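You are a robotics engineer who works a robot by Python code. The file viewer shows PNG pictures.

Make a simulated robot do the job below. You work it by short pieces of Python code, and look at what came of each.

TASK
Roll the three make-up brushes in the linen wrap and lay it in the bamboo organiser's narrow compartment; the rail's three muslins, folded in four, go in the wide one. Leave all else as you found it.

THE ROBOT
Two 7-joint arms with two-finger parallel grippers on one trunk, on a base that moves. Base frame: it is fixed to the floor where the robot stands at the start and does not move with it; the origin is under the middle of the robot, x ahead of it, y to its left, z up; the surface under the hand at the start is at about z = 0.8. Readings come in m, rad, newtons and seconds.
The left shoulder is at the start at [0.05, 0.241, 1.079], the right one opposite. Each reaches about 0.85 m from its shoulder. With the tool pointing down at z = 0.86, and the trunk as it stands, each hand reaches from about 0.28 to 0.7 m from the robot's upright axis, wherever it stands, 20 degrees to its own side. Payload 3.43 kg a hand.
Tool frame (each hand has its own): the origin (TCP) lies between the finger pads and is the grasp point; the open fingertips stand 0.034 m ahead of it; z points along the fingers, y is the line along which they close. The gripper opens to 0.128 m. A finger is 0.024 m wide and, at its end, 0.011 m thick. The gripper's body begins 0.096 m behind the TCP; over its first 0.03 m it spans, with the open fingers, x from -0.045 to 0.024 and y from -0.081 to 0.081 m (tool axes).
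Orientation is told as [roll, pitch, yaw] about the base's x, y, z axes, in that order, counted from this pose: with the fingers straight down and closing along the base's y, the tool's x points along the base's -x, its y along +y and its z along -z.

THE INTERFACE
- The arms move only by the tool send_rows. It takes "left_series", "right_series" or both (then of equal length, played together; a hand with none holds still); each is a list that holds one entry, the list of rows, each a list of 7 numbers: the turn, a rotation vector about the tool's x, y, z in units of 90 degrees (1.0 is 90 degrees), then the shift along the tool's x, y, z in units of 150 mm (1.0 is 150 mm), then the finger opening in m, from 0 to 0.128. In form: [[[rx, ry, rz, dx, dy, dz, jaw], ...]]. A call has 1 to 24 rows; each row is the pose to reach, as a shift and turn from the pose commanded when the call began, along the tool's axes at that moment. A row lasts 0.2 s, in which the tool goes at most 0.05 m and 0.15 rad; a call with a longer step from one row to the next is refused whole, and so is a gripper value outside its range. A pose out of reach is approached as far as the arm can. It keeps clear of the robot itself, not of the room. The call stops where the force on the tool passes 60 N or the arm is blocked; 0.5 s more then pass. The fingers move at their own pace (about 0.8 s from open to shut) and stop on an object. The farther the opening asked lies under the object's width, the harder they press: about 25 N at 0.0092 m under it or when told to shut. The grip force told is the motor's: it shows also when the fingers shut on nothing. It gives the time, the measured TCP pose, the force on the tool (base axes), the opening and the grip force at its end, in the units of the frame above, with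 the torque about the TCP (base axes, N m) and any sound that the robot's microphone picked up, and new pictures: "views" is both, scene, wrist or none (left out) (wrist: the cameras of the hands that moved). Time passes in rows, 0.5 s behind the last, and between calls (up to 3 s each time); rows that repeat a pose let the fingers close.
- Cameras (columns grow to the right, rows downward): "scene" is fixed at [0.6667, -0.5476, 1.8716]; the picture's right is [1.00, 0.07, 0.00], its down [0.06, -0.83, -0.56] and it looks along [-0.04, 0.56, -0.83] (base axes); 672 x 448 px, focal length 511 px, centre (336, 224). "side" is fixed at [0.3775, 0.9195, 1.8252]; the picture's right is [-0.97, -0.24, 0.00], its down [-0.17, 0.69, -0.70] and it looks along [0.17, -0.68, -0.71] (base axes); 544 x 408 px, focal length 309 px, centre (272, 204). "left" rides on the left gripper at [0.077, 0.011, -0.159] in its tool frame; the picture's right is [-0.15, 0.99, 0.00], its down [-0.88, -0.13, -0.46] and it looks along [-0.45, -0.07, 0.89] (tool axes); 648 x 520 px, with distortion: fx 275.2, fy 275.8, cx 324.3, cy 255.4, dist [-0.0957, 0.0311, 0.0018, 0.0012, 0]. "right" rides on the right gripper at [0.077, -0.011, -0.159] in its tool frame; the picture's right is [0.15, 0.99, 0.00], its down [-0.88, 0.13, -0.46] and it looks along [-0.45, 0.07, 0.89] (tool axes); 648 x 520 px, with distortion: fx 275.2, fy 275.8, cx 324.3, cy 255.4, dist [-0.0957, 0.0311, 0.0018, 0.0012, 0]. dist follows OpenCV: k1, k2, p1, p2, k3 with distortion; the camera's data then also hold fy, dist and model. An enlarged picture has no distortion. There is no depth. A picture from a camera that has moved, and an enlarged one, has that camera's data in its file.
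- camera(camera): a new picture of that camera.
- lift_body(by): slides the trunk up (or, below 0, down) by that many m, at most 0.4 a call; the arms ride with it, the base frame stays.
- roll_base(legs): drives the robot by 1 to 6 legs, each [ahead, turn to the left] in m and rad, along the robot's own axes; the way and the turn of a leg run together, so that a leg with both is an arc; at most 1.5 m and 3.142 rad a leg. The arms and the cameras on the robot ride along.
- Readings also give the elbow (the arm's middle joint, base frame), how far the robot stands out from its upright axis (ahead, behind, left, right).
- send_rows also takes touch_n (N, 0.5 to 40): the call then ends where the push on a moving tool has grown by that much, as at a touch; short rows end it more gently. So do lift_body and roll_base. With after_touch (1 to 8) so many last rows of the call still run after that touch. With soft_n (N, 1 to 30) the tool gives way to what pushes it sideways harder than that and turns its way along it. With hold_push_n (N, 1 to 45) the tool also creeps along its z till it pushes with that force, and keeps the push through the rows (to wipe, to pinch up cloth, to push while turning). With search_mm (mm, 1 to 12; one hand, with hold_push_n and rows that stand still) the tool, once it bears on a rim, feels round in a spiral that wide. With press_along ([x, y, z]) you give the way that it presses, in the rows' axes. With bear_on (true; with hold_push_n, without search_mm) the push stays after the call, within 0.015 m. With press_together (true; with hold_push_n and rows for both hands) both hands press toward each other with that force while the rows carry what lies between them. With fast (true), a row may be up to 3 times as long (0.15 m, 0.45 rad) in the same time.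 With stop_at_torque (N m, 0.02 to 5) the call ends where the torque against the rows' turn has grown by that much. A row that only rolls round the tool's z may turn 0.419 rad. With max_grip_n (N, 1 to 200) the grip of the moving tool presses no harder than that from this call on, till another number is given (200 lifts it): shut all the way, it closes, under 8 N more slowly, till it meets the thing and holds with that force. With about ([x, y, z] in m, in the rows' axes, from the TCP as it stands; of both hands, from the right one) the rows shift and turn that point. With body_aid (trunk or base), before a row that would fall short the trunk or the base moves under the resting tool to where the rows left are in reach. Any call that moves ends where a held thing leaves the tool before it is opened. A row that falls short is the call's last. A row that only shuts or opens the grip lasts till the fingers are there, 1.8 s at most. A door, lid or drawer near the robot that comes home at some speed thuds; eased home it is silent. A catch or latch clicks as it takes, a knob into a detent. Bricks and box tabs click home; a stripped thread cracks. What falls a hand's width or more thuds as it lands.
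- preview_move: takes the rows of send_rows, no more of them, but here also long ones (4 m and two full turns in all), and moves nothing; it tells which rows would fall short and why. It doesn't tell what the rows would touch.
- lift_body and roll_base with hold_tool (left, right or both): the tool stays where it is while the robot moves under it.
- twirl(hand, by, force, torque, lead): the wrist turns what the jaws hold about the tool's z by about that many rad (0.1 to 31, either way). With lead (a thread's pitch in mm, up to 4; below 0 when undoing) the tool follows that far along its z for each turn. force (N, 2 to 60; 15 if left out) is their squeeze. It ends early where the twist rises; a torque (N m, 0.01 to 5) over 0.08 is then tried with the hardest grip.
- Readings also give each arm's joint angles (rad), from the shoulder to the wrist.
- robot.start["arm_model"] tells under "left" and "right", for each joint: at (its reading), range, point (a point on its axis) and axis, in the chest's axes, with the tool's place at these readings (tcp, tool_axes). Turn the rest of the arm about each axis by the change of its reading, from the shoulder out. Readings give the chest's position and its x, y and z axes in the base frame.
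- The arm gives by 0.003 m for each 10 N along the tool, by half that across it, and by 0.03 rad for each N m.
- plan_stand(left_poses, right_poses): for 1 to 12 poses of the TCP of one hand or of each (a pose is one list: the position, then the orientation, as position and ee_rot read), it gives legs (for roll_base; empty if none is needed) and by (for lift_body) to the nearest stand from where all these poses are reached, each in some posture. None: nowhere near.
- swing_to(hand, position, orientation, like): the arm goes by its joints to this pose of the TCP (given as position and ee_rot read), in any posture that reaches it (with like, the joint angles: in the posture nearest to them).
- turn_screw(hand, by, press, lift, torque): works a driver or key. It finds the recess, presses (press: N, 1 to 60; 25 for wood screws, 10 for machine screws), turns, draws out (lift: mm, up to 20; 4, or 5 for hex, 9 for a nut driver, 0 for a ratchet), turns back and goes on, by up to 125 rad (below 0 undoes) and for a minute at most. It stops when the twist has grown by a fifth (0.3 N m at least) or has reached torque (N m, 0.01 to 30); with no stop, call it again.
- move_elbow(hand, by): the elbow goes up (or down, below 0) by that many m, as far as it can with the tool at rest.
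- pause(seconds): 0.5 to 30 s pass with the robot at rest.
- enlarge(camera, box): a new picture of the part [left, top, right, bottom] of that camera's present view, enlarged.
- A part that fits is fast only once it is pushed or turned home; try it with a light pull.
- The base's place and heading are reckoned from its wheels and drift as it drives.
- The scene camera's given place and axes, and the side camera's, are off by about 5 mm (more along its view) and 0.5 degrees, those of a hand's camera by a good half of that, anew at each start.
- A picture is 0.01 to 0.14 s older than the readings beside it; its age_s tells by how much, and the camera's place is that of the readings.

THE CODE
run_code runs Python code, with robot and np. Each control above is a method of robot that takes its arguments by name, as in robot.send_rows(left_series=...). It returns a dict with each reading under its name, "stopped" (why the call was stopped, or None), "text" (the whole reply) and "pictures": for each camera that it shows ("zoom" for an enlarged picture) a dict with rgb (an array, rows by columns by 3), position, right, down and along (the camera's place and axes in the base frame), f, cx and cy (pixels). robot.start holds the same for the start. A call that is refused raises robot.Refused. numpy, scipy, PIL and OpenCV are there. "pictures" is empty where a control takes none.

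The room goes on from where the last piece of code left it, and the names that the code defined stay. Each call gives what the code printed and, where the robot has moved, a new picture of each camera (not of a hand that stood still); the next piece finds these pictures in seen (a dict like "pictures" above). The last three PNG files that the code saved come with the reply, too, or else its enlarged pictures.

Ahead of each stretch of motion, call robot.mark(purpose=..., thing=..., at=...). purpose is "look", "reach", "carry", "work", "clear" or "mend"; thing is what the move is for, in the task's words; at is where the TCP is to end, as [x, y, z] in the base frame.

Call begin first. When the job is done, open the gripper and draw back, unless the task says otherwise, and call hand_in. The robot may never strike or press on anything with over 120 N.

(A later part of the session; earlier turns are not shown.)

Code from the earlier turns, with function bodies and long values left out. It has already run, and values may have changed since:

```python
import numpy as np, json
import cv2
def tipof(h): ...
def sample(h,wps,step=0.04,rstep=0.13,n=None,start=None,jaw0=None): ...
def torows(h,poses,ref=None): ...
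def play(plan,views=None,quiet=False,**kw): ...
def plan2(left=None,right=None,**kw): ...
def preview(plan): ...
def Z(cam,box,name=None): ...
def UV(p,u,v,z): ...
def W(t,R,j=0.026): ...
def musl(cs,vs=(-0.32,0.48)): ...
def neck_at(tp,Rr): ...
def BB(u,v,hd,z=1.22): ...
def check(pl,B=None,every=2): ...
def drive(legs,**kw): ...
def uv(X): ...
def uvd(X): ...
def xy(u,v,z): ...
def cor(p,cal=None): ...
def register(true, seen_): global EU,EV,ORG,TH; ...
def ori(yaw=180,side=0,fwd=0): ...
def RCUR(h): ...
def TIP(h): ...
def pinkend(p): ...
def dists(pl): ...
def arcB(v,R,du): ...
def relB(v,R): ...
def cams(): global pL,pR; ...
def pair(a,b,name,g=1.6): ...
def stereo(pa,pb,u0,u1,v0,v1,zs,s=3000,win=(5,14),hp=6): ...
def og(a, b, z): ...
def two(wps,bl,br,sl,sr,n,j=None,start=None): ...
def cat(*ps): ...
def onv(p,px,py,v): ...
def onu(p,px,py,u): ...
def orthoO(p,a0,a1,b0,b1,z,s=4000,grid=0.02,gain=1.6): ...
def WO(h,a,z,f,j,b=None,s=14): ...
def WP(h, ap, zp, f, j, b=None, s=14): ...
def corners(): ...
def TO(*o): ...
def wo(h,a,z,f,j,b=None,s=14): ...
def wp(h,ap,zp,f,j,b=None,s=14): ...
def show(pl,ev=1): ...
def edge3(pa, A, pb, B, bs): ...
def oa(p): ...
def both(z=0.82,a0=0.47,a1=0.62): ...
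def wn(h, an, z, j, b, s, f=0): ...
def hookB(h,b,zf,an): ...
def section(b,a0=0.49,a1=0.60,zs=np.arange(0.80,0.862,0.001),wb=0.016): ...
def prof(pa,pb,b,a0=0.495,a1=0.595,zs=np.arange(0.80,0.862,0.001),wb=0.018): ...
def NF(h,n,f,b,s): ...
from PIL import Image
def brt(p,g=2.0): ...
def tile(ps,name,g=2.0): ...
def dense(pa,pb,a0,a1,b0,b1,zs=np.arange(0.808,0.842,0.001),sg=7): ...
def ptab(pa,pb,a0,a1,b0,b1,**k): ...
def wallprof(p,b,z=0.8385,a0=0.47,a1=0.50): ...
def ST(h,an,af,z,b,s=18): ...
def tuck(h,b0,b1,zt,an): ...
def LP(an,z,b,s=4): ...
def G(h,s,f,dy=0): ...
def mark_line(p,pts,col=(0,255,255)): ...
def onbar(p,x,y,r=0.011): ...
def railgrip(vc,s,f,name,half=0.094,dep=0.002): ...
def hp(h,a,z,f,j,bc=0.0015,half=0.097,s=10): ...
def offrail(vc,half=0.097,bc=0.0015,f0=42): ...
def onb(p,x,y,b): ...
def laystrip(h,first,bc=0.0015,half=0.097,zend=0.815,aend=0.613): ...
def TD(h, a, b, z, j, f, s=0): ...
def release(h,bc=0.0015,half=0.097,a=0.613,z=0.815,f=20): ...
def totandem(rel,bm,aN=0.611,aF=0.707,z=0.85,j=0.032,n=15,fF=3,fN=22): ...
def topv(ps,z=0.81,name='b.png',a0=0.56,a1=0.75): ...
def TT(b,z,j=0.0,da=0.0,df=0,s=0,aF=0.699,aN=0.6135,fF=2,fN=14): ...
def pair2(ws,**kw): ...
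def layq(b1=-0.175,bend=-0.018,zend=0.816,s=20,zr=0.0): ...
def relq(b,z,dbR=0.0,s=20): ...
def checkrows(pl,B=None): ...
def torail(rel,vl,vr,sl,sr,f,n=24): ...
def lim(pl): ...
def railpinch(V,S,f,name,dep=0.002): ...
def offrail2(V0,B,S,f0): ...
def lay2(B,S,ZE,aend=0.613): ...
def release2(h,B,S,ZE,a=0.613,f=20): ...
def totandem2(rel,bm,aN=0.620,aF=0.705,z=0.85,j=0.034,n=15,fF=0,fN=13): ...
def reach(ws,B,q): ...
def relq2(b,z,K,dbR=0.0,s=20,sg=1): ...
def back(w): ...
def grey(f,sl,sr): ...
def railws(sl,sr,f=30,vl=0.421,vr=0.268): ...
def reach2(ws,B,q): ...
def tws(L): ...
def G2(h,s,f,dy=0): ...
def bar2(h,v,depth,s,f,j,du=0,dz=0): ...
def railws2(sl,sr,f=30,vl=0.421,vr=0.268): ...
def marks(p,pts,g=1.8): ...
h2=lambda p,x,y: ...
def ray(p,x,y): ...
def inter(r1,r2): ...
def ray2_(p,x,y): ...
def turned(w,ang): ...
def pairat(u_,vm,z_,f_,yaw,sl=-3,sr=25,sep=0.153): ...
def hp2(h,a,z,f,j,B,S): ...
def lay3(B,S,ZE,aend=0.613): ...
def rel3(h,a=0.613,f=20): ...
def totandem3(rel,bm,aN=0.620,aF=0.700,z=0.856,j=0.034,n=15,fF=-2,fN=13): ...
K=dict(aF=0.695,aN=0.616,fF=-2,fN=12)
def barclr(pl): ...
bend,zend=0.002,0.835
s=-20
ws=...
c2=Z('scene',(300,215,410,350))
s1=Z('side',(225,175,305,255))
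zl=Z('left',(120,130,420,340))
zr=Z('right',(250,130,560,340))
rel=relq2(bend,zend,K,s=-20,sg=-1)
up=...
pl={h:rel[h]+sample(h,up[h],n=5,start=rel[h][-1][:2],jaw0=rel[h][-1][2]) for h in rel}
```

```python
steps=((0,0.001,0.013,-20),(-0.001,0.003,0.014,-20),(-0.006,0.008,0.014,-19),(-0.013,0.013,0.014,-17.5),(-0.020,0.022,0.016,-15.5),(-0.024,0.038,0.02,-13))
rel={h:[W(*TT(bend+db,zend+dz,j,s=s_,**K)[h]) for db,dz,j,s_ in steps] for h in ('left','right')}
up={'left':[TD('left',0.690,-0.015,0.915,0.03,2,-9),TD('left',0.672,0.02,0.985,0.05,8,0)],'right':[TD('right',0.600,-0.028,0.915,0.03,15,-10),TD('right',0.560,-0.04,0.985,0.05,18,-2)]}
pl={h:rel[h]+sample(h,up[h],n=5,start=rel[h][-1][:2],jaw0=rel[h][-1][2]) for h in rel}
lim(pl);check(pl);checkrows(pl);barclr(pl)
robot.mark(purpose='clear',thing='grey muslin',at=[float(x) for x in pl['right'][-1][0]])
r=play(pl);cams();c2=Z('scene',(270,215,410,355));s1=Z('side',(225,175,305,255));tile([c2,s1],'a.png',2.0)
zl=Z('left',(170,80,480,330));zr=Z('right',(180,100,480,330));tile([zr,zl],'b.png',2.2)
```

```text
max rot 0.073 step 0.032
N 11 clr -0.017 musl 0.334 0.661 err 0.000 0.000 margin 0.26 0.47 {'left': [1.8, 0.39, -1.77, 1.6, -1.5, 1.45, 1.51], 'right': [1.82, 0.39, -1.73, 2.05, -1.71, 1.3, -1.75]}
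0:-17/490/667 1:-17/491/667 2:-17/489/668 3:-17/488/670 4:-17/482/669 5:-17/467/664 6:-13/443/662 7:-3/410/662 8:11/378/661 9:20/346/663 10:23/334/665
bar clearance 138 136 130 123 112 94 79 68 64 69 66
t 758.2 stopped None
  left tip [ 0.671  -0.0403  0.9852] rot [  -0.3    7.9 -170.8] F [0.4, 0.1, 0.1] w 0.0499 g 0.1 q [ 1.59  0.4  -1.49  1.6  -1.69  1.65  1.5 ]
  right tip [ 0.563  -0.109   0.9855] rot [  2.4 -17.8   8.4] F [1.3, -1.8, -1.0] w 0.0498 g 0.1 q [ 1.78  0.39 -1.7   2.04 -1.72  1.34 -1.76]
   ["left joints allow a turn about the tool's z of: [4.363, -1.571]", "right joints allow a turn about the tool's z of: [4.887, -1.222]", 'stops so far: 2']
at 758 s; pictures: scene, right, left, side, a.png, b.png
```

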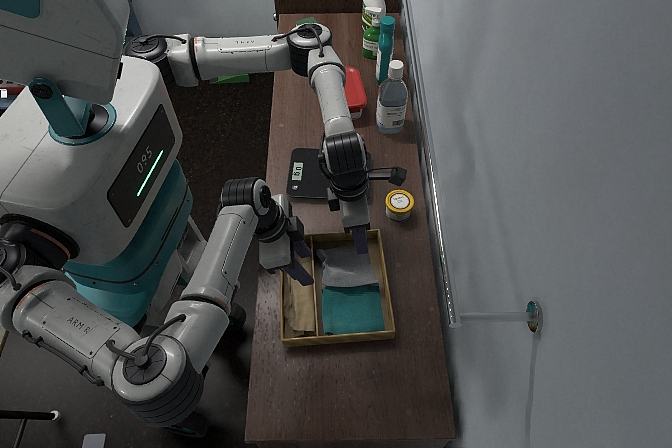

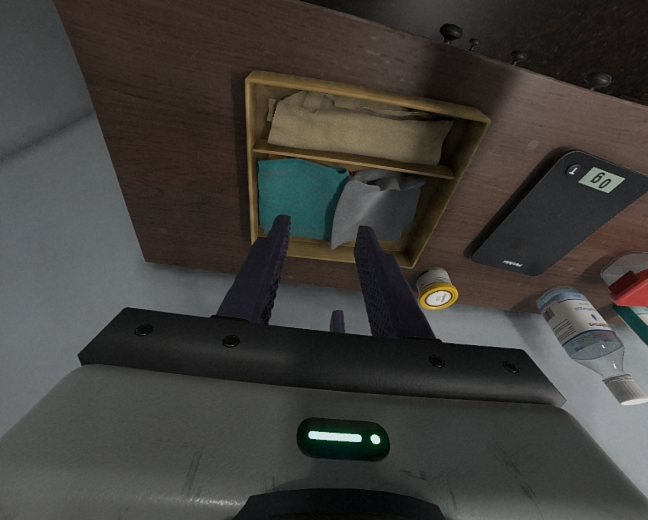

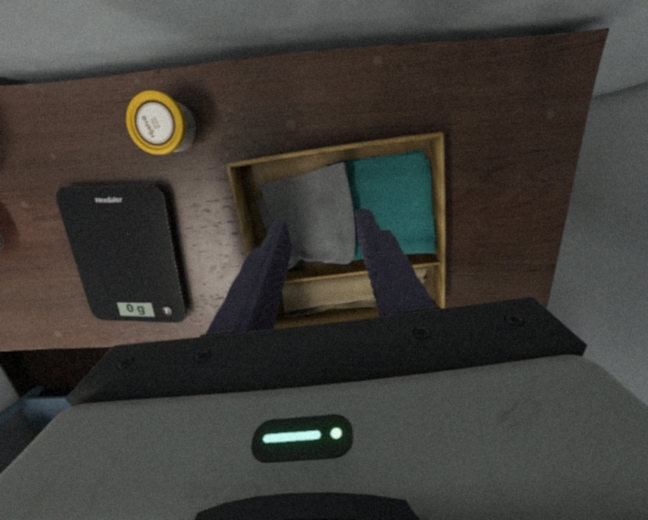

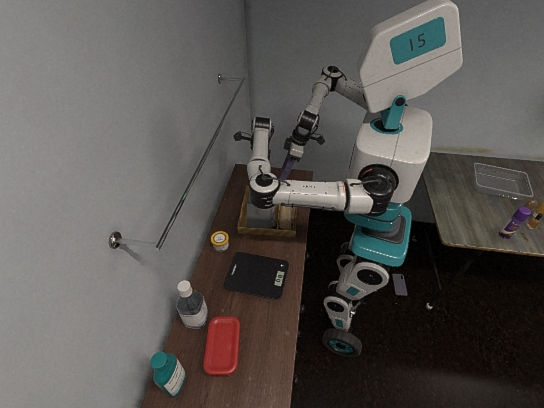

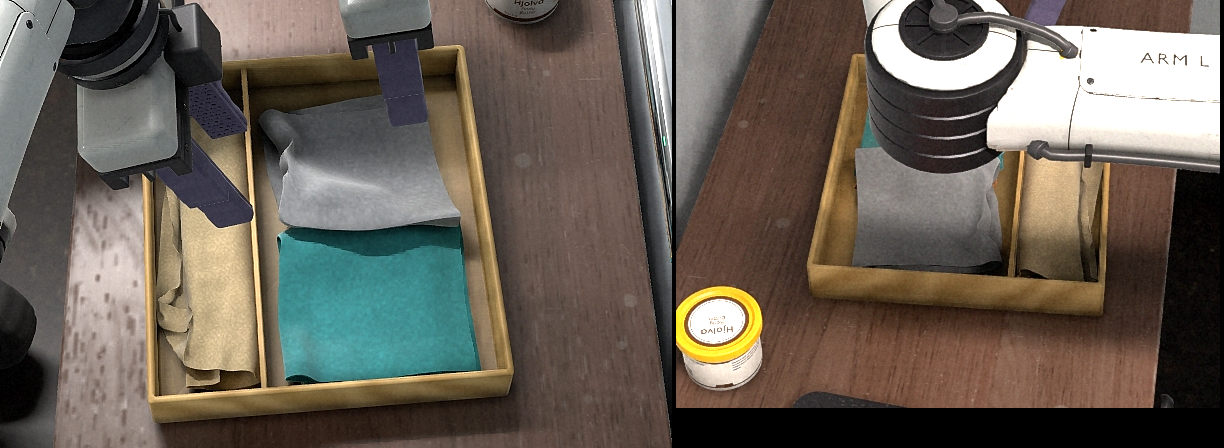

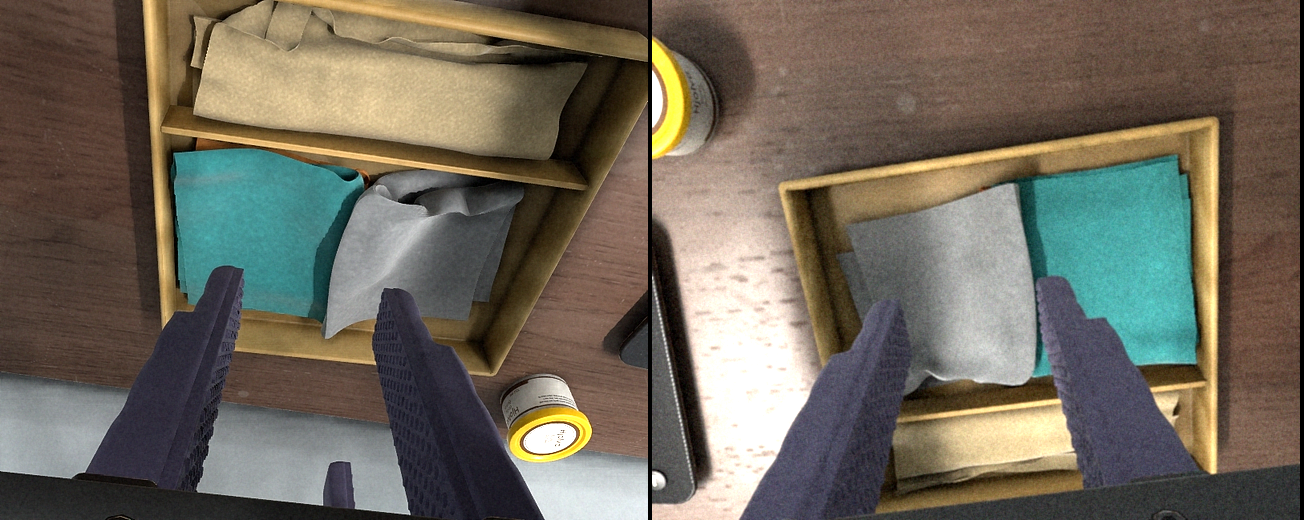

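```python
gr=Z('right',(320,155,440,260));gl=Z('left',(250,150,370,275));gs=Z('scene',(310,235,392,300));gd=Z('side',(240,198,285,236))
Image.fromarray(np.vstack([np.hstack([brt(gr,2.3),brt(gl,2.3)])])).save('a.png');tile([gs,gd],'b.png',2.3)
print('fold far',TO((zr,327,337),(zl,1016-652,184)),TO((zr,327,337),(c2,459,217)))
print('top hem far',TO((zr,470,320),(zl,848-652,223)),'under hem far',TO((zr,489,301),(zl,837-652,252)))
topv([zr,zl,c2],0.818,'c.png',0.49,0.75)
```

```text
fold far (array([ 0.7154, -0.0078,  0.8355]), array([0.0016, 0.0016])) (array([ 0.7191, -0.0072,  0.8292]), array([0.0022, 0.0022]))
top hem far (array([0.7066, 0.1065, 0.8085]), array([0.0023, 0.0023])) under hem far (array([0.6888, 0.1182, 0.8042]), array([0.0009, 0.0009]))
at 758 s; pictures: a.png, b.png
```

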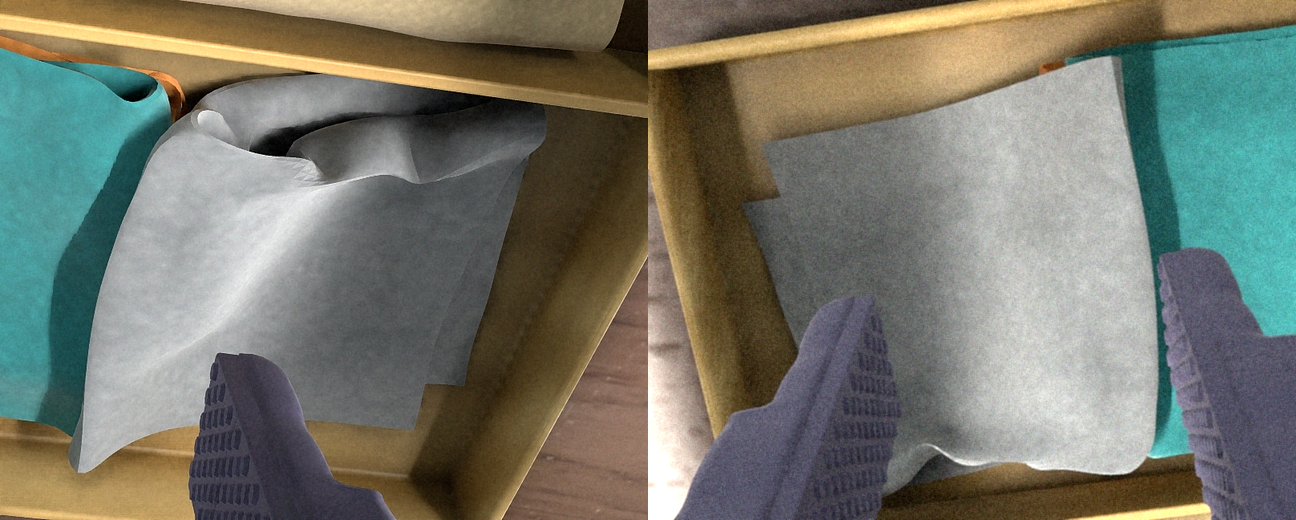

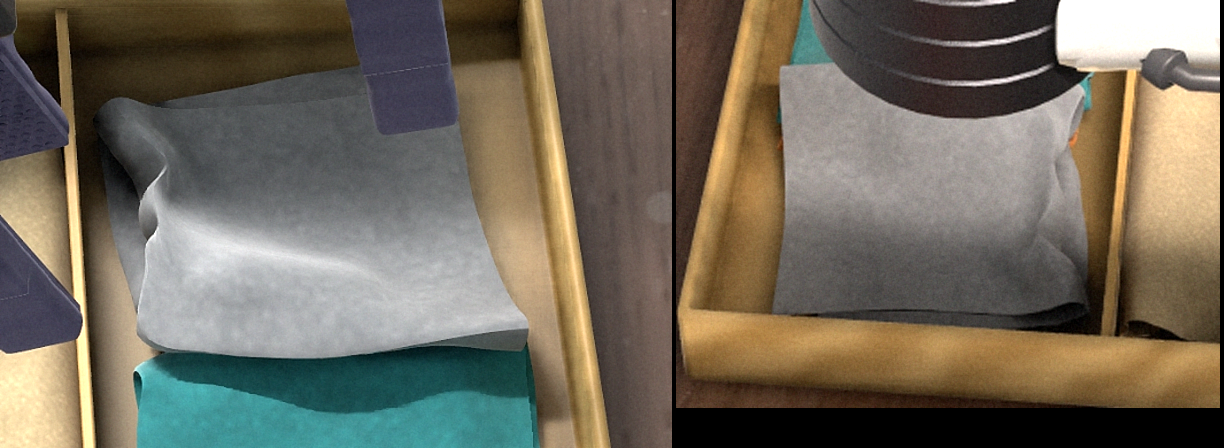

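```python
print('hump',TO((gr,318,182),(gs,156,205)),TO((gr,318,182),(gl,936-648,445)))
print('hump2',TO((gr,415,182),(gs,166,172)))
print('near fold corner',TO((gr,195,122),(gs,140,325)),TO((gr,195,122),(gl,1118-648,473)))
print('near hem corner',TO((gr,545,125),(gs,100,112)),TO((gr,545,125),(gd,1085-676,308)))
print('fold far',TO((gr,80,470),(gs,527,328)),TO((gr,80,470),(gl,1113-648,57)))
print('top hem far',TO((gr,415,429),(gl,764-648,143)),'under',TO((gr,463,385),(gl,742-648,203)))
print('rim check',TO((zr,497,375),(zl,779-652,185)),TO((zr,497,375),(c2,463,45)))
topv([zr,zl],0.818,'c.png',0.49,0.75)
```

```text
hump (array([0.5994, 0.0389, 0.8434]), array([0.0022, 0.0022])) (array([0.6054, 0.0531, 0.8297]), array([0.0117, 0.0117]))
hump2 (array([0.6059, 0.0683, 0.8216]), array([0.002, 0.002]))
near fold corner (array([0.5917, 0.0037, 0.8315]), array([0.0003, 0.0003])) (array([0.5881, 0.0043, 0.8381]), array([0.0017, 0.0017]))
near hem corner (array([0.5852, 0.097 , 0.8195]), array([0.0031, 0.0031])) (array([0.5848, 0.1   , 0.8206]), array([0.001, 0.001]))
fold far (array([ 0.7195, -0.0077,  0.83  ]), array([0.0016, 0.0016])) (array([ 0.7159, -0.0078,  0.8353]), array([0.0007, 0.0007]))
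top hem far (array([0.7059, 0.106 , 0.8096]), array([0.0007, 0.0007])) under (array([0.688 , 0.1181, 0.8058]), array([0., 0.]))
rim check (array([0.736 , 0.1344, 0.8381]), array([0.0011, 0.0011])) (array([0.7419, 0.1371, 0.8311]), array([0.0024, 0.0024]))
at 758 s; pictures: c.png
```

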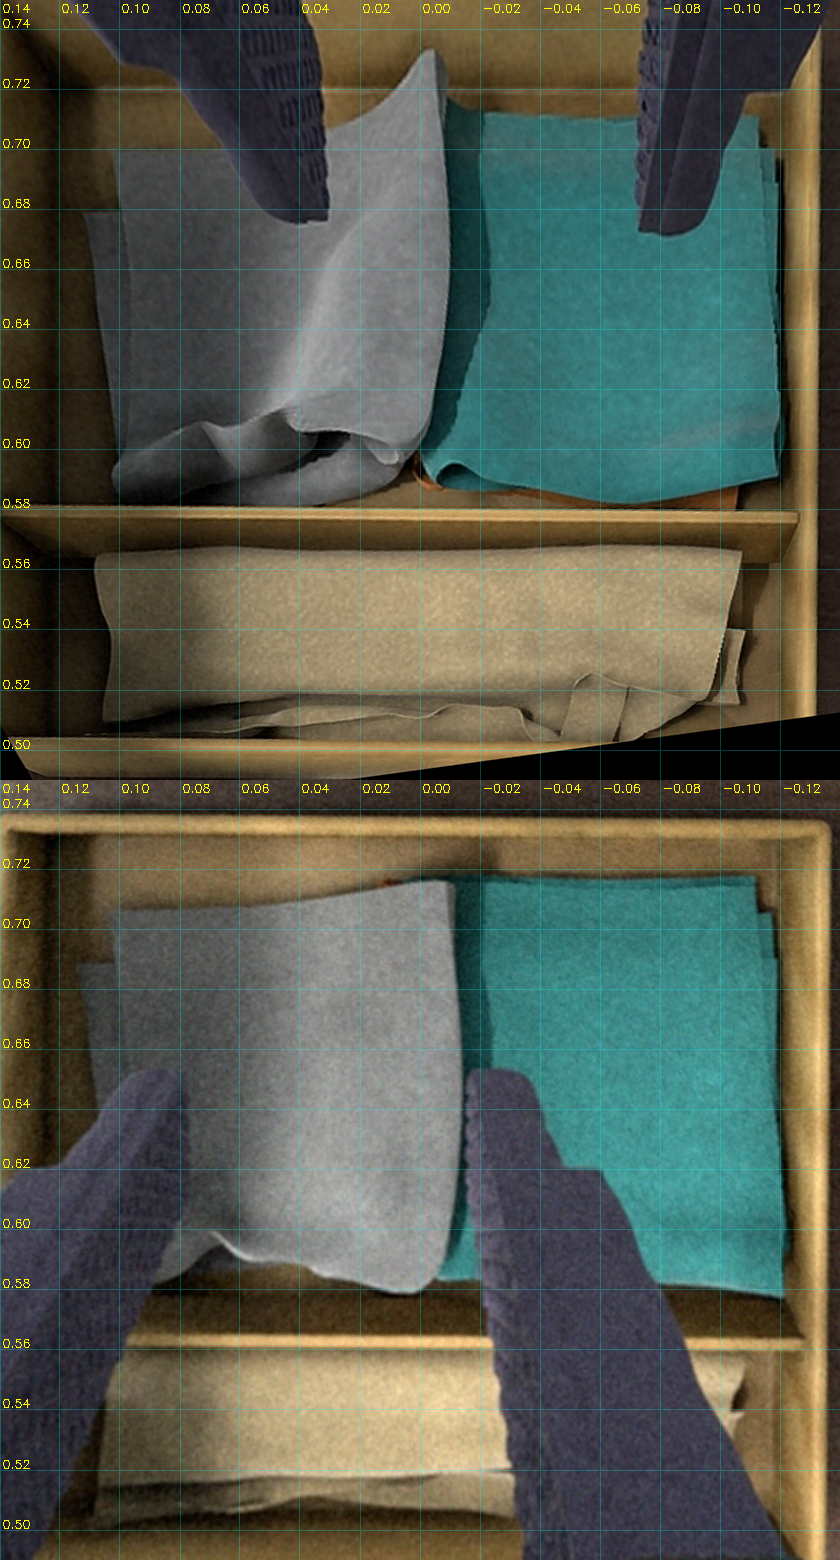

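```python
wl=[(og(0.655,0.10,1.0),ori(170,3,10),0.06),(og(0.615,0.20,1.0),ori(150,4,10),0.07)]
wr=[TD('right',0.585,-0.005,0.935,0.025,14,-2),TD('right',0.605,0.030,0.878,0.010,10,0),TD('right',0.609,0.036,0.850,0.008,9,0)]
pl={'left':sample('left',wl,n=8),'right':sample('right',wr,n=8)}
press=[W(*TD('right',0.609,b_,z_,0.008,9,0)) for b_,z_ in ((0.039,0.838),(0.042,0.828),(0.046,0.820),(0.050,0.816),(0.055,0.8145))]
lift=[W(*TD('right',a_,b_,z_,0.008,9,0)) for a_,b_,z_ in ((0.609,0.057,0.818),(0.609,0.057,0.830),(0.607,0.054,0.852),(0.600,0.044,0.885),(0.59,0.030,0.915))]
full={'left':pl['left'],'right':pl['right']+press+lift}
lim(full);check(full);checkrows(full);barclr(full);preview(full)
```

```text
max rot 0.089 step 0.035
N 18 clr 0.011 musl 0.244 0.569 err 0.000 0.000 margin 0.26 0.34 {'left': [1.76, 1.1, -1.62, 2.25, -1.58, 1.51, 0.87], 'right': [1.65, 0.06, -1.77, 1.64, -1.66, 1.33, -1.86]}
0:20/317/654 1:10/293/639 2:11/272/625 3:12/256/610 4:13/247/596 5:22/243/585 6:45/244/582 7:57/247/583 8:57/247/583 9:58/247/583 10:57/247/582 11:55/247/580 12:52/247/576 13:48/247/573 14:43/247/569 15:39/247/566 16:45/247/570 17:55/247/581
bar clearance 61 59 67 74 83 97 114 119 119 119 119 119 119 119 119 119 119 119
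every row is in reach
at 758 s; pictures: scene, side
```

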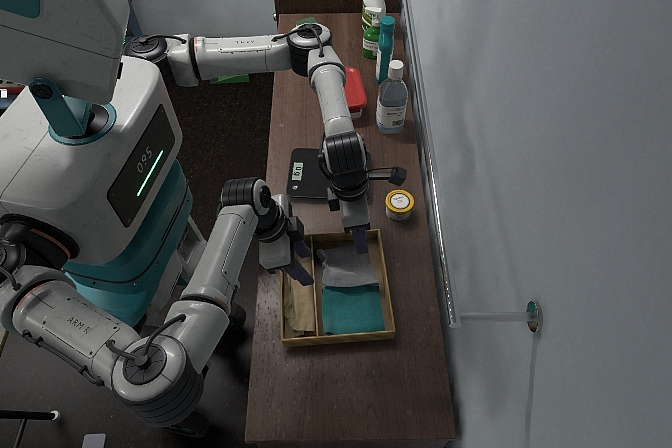

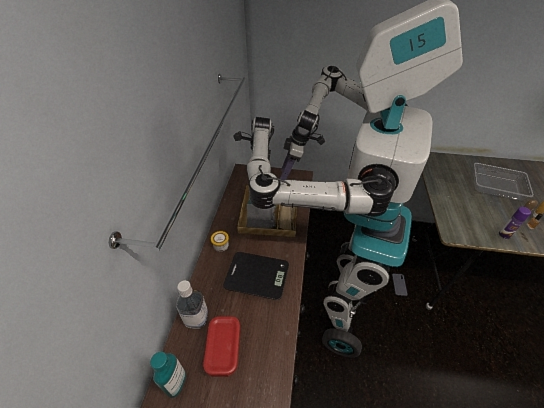

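```python
Jp=0.012
wr=[TD('right',0.585,-0.005,0.935,0.028,14,-2),TD('right',0.605,0.030,0.878,0.014,10,0),TD('right',0.609,0.036,0.850,Jp,9,0)]
pl={'left':sample('left',wl,n=8),'right':sample('right',wr,n=8)}
press=[W(*TD('right',0.609,b_,z_,Jp,9,0)) for b_,z_ in ((0.039,0.838),(0.042,0.828),(0.046,0.820),(0.050,0.816),(0.055,0.8145))]
robot.mark(purpose='work',thing='grey muslin',at=[float(x) for x in press[-1][0]])
r=play({'left':pl['left'],'right':pl['right']+press})
cams();gs=Z('scene',(310,225,400,310));gr=Z('right',(220,160,460,330));tile([gs,gr],'a.png',2.2)
```

```text
t 761.2 stopped None
  left tip [0.5999 0.1347 1.0014] rot [ -1.9  10.4 155. ] F [0.4, -0.6, 1.2] w 0.0689 g 0.0 q [ 1.57  1.1  -1.4   2.25 -1.62  1.62  0.87]
  right tip [ 0.6029 -0.0106  0.8146] rot [ 0.  -8.9  9.2] F [1.4, -2.0, -0.8] w 0.0119 g 0.0 q [ 1.44 -0.08 -1.87  1.4  -1.81  1.21 -1.9 ]
   ["left joints allow a turn about the tool's z of: [3.84, -2.094]", "right joints allow a turn about the tool's z of: [5.411, -1.047]", 'stops so far: 2']
at 761 s; pictures: scene, right, left, side, a.png
```

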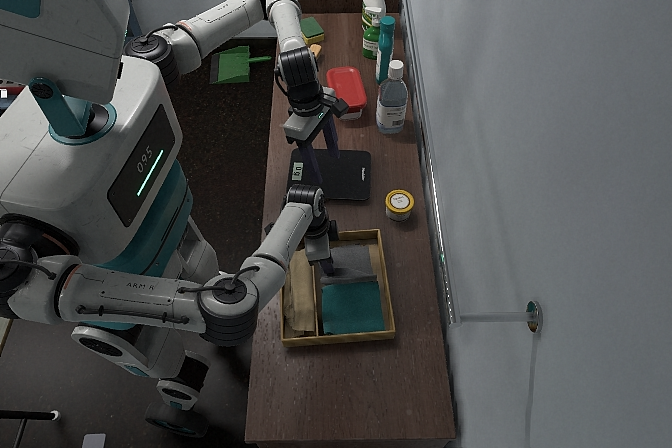

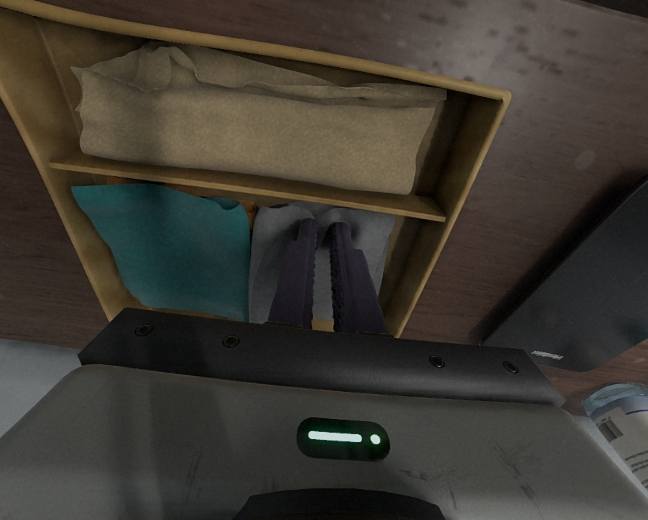

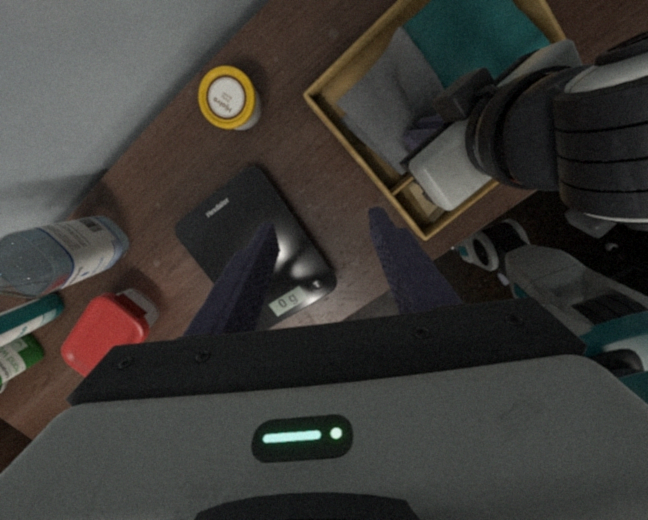

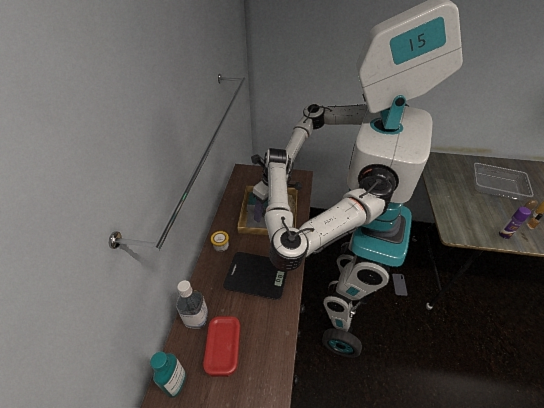

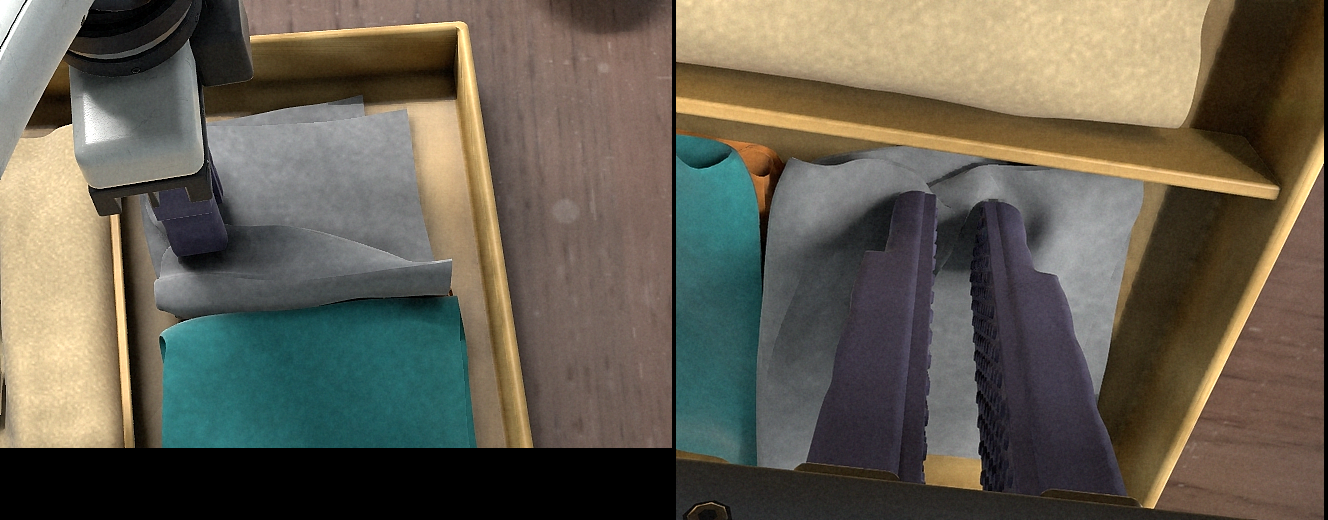

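```python
gl=Z('left',(325,10,475,180));gd=Z('side',(238,192,288,238));tile([gl,gd],'a.png',2.6)
print([oa(UV(gs,x,y,0.822)) for x,y in ((156,300),(300,300),(452,280),(300,228),(420,260))])
topv([gs,gl],0.82,'c.png',0.56,0.75)
```

```text
[(0.5878, 0.0092, 0.822), (0.6503, 0.0031, 0.822), (0.7176, 0.0064, 0.822), (0.6542, 0.0386, 0.822), (0.705, 0.0176, 0.822)]
at 761 s; pictures: a.png, c.png
```

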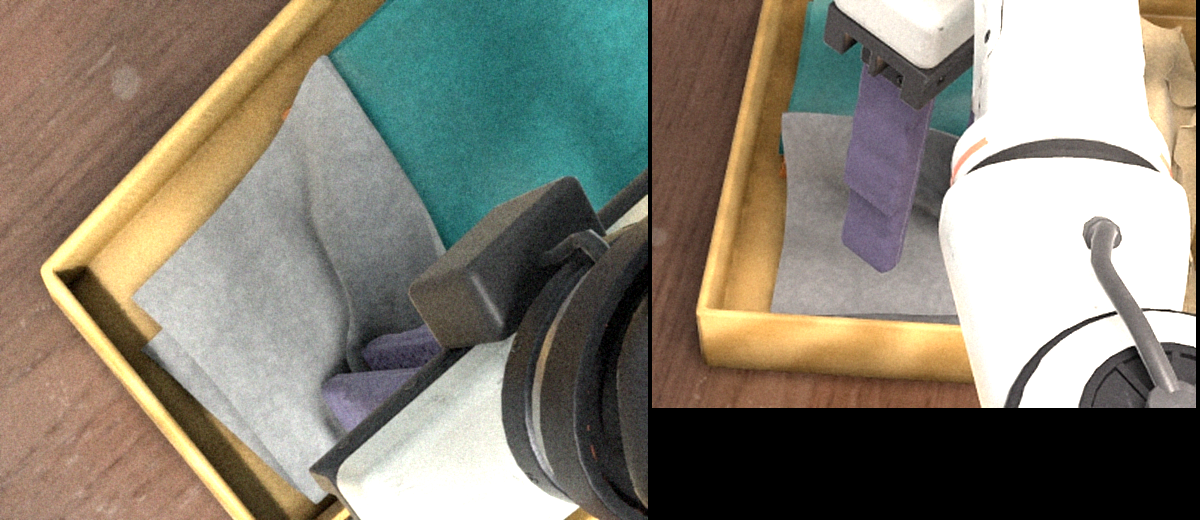

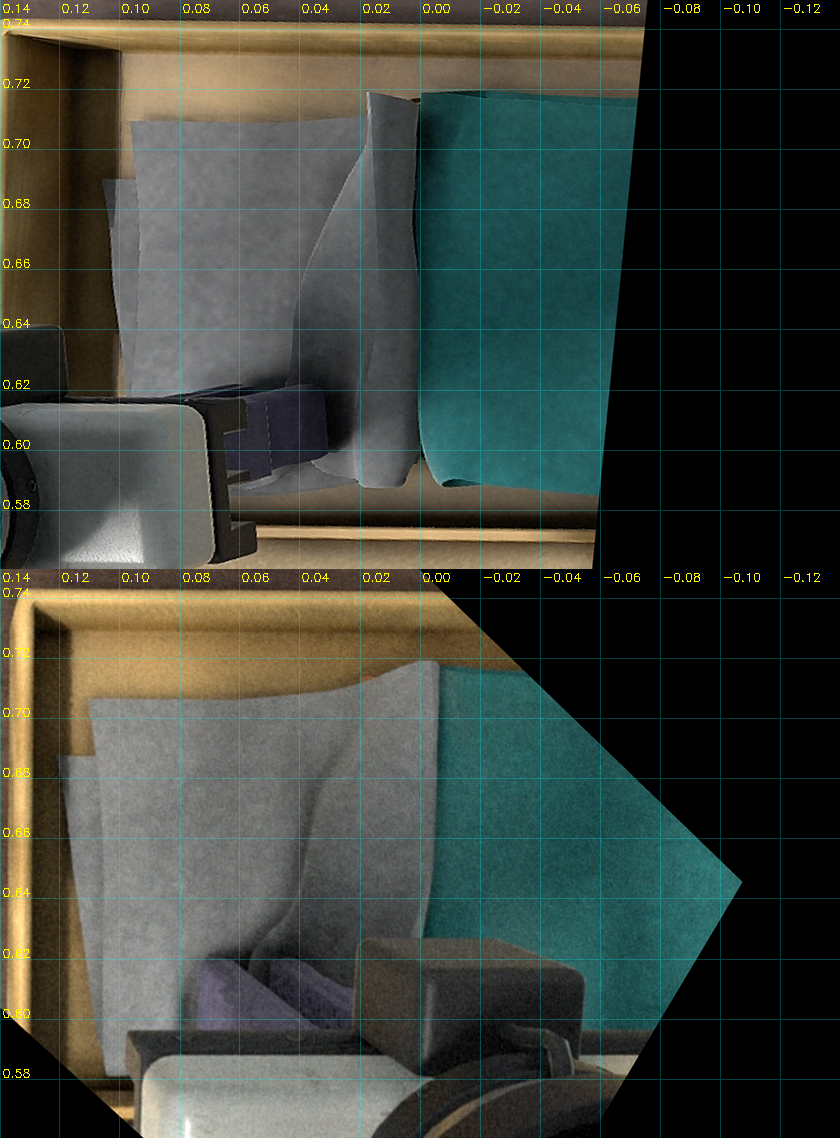

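```python
spread=[W(*TD('right',0.609,0.055,0.8145,0.027,9,0)),W(*TD('right',0.609,0.055,0.8147,0.027,9,0))]
lift=[W(*TD('right',a_,b_,z_,0.027,9,0)) for a_,b_,z_ in ((0.609,0.055,0.820),(0.609,0.054,0.833),(0.607,0.050,0.855))]
up=sample('right',[TD('right',0.592,0.02,0.91,0.04,12,0),TD('right',0.555,-0.04,0.985,0.06,18,0)],n=6,start=lift[-1][:2],jaw0=0.027)
pl={'right':spread+lift+up};lim(pl);check(pl)
robot.mark(purpose='clear',thing='grey muslin',at=[float(x) for x in pl['right'][-1][0]])
r=play(pl)
cams();gs=Z('scene',(310,225,400,310));gr=Z('right',(310,150,440,265));gl=Z('left',(325,10,475,180));gd=Z('side',(238,192,288,238));tile([gs,gr],'a.png',2.2);tile([gl,gd],'b.png',2.6)
```

```text
max rot 0.034 step 0.033
N 11 clr 0.042 musl 0.247 0.569 err 0.000 0.000 margin 0.26 0.35 {'left': [1.76, 1.1, -1.62, 2.25, -1.58, 1.51, 0.87], 'right': [1.84, 0.36, -1.75, 2.06, -1.7, 1.32, -1.73]}
t 764.3 stopped None
  right tip [ 0.5574 -0.1091  0.9853] rot [  0.2 -17.8   9.3] F [1.5, -1.0, -1.2] w 0.0601 g 0.1 q [ 1.78  0.37 -1.69  2.05 -1.73  1.38 -1.74]
   ["right joints allow a turn about the tool's z of: [4.887, -1.222]", 'stops so far: 2']
at 764 s; pictures: scene, right, side, a.png, b.png
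```

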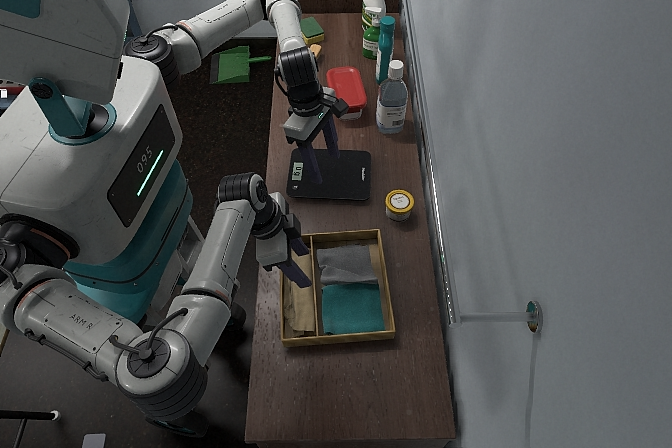

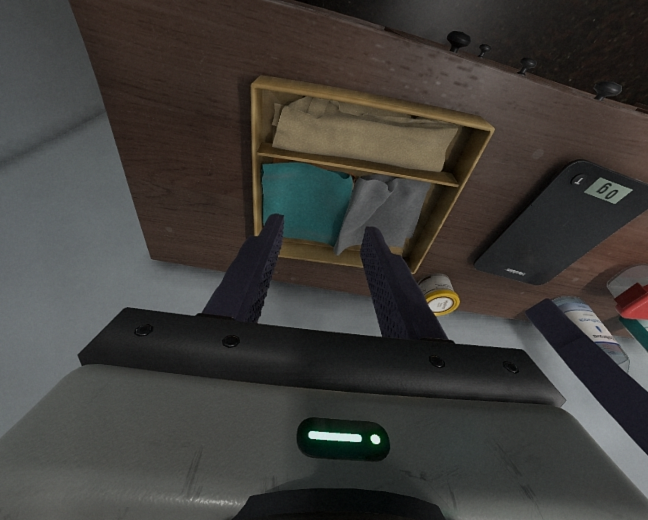

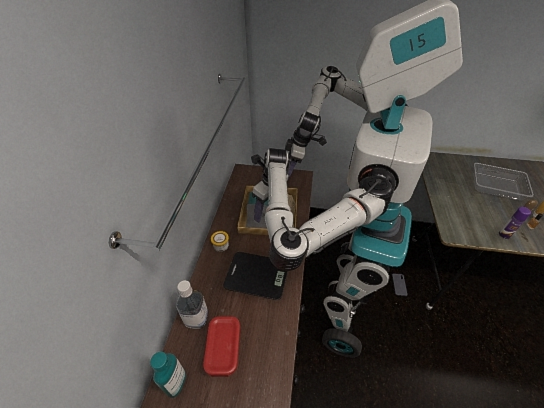

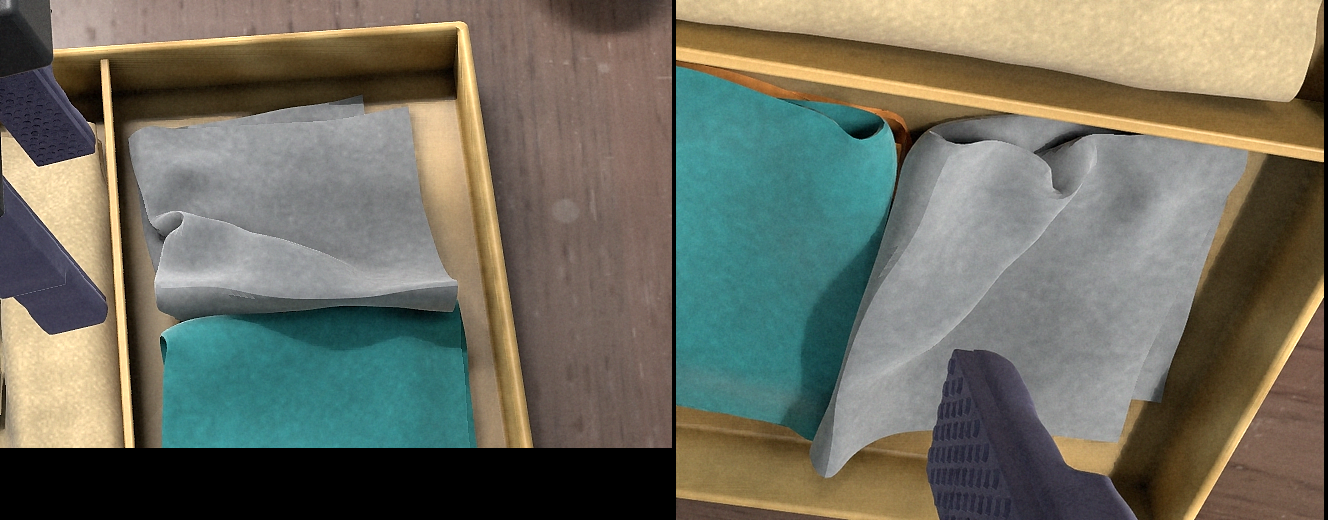

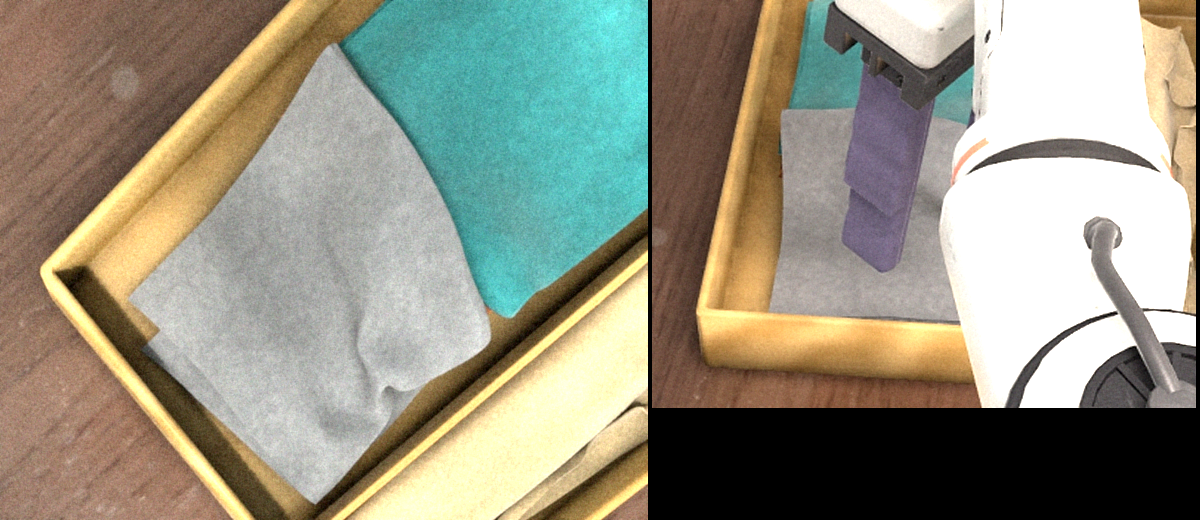

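```python
print('hump',TO((gs,180,213),(gr,1062-676,197)))
print('fold far',TO((gs,457,283),(gr,828-676,477)),TO((gl,333,43),(gr,828-676,477)))
print('fold near',TO((gs,158,287),(gr,945-676,141)))
print('hem far',TO((gs,410,108),(gr,1121-676,441)),TO((gl,128,300),(gr,1121-676,441)))
st0=robot.start['pictures']
now=robot.camera(camera='scene')['pictures']['scene'];nows=robot.camera(camera='side')['pictures']['side']
Image.fromarray(np.hstack([cv2.resize(brt(p,1.6)[:, 220:520],None,fx=2.2,fy=2.2,interpolation=cv2.INTER_CUBIC) for p in (st0['scene'],now)])).save('a.png')
Image.fromarray(np.hstack([cv2.resize(brt(p,1.6)[60:, 90:340],None,fx=2.6,fy=2.6,interpolation=cv2.INTER_CUBIC) for p in (st0['side'],nows)])).save('b.png')
```

```text
hump (array([0.6019, 0.0508, 0.8238]), array([0.0004, 0.0004]))
fold far (array([ 0.7183, -0.0007,  0.8354]), array([0.0013, 0.0013])) (array([ 0.7146, -0.0008,  0.8408]), array([0.0005, 0.0005]))
fold near (array([0.5886, 0.0122, 0.8267]), array([0.0008, 0.0008]))
hem far (array([0.7143, 0.1116, 0.7997]), array([0.0022, 0.0022])) (array([0.7092, 0.1104, 0.807 ]), array([0., 0.]))
at 764 s; pictures: a.png, b.png
```

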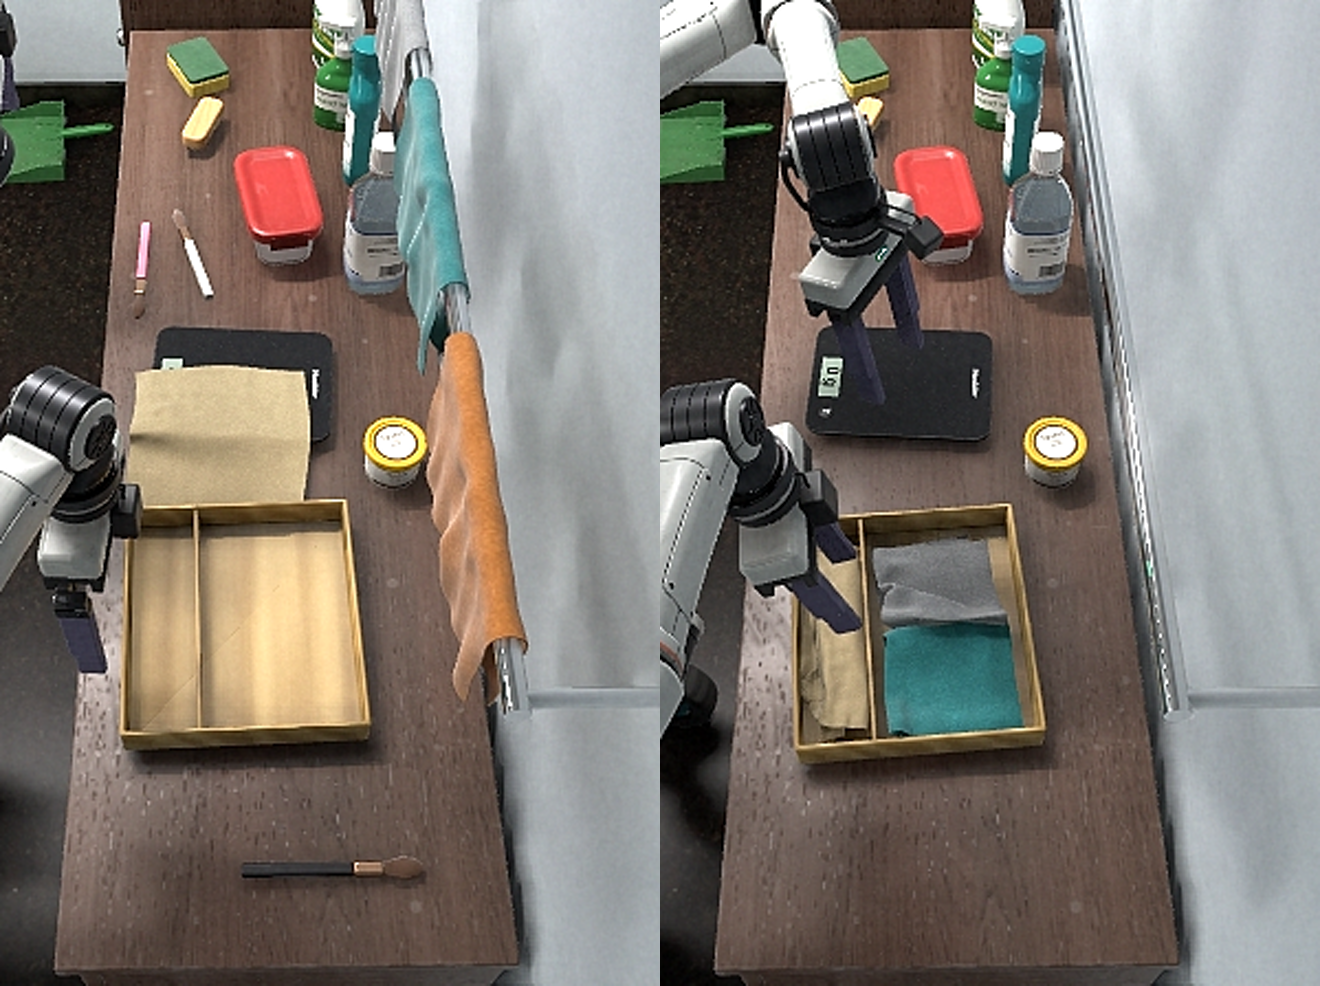

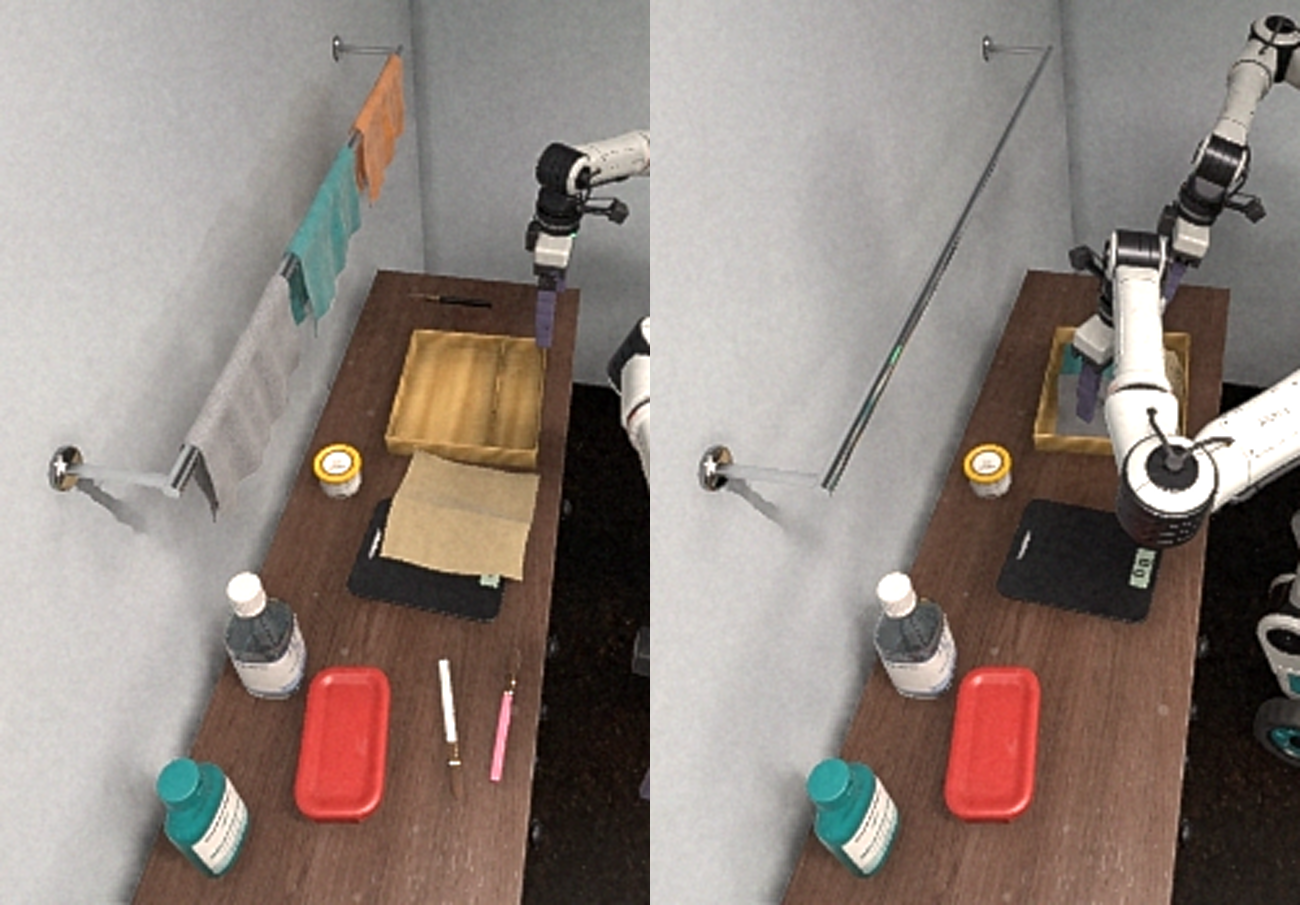

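```python
wl=[((0.50,0.16,1.03),ori(140,3,8),0.10)]
wr=[((0.47,-0.21,1.03),ori(-15,-2,12),0.10)]
pl=plan2(wl,wr,step=0.035);lim(pl);check(pl);checkrows(pl)
rr=robot.preview_move(**{h+'_series':[torows(h,pl[h])] for h in pl});print(rr['text'])
if 'every row is in reach' in rr['text']:
    robot.mark(purpose='clear',thing='bamboo organiser',at=[float(x) for x in pl['right'][-1][0]])
    r=play(pl)
now=robot.camera(camera='scene')['pictures']['scene'];nows=robot.camera(camera='side')['pictures']['side']
Image.fromarray(np.vstack([np.hstack([brt(p,2.2) for p in (st0['scene'],now)]),np.pad(np.hstack([brt(p,2.2) for p in (st0['side'],nows)]),((0,0),(0,256),(0,0)))])).save('a.png')
c2=Z('scene',(270,220,410,355));s1=Z('side',(228,175,308,245));tile([c2,s1],'b.png',2.0)
```

```text
max rot 0.089 step 0.035
N 5 clr 0.119 musl 0.249 0.680 err 0.022 0.000 margin 0.02 0.16 {'left': [1.91, 1.24, -1.55, 2.49, -1.36, 1.62, 0.85], 'right': [1.93, 0.8, -1.64, 2.35, -1.45, 1.44, -1.56]}
0:119/249/680 1:151/254/709 2:185/259/739 3:219/264/769! 4:233/266/781!
left hand would fall short: row 5 (row 5: joint 4 at its end (1 is at the shoulder); short by 0.01 m and 0.017 rad; the last pose is in reach with the trunk moved by -0.05 m; with body_aid the robot looks for a place from which the rows are in reach)
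at 764 s; pictures: scene, side, a.png, b.png
```

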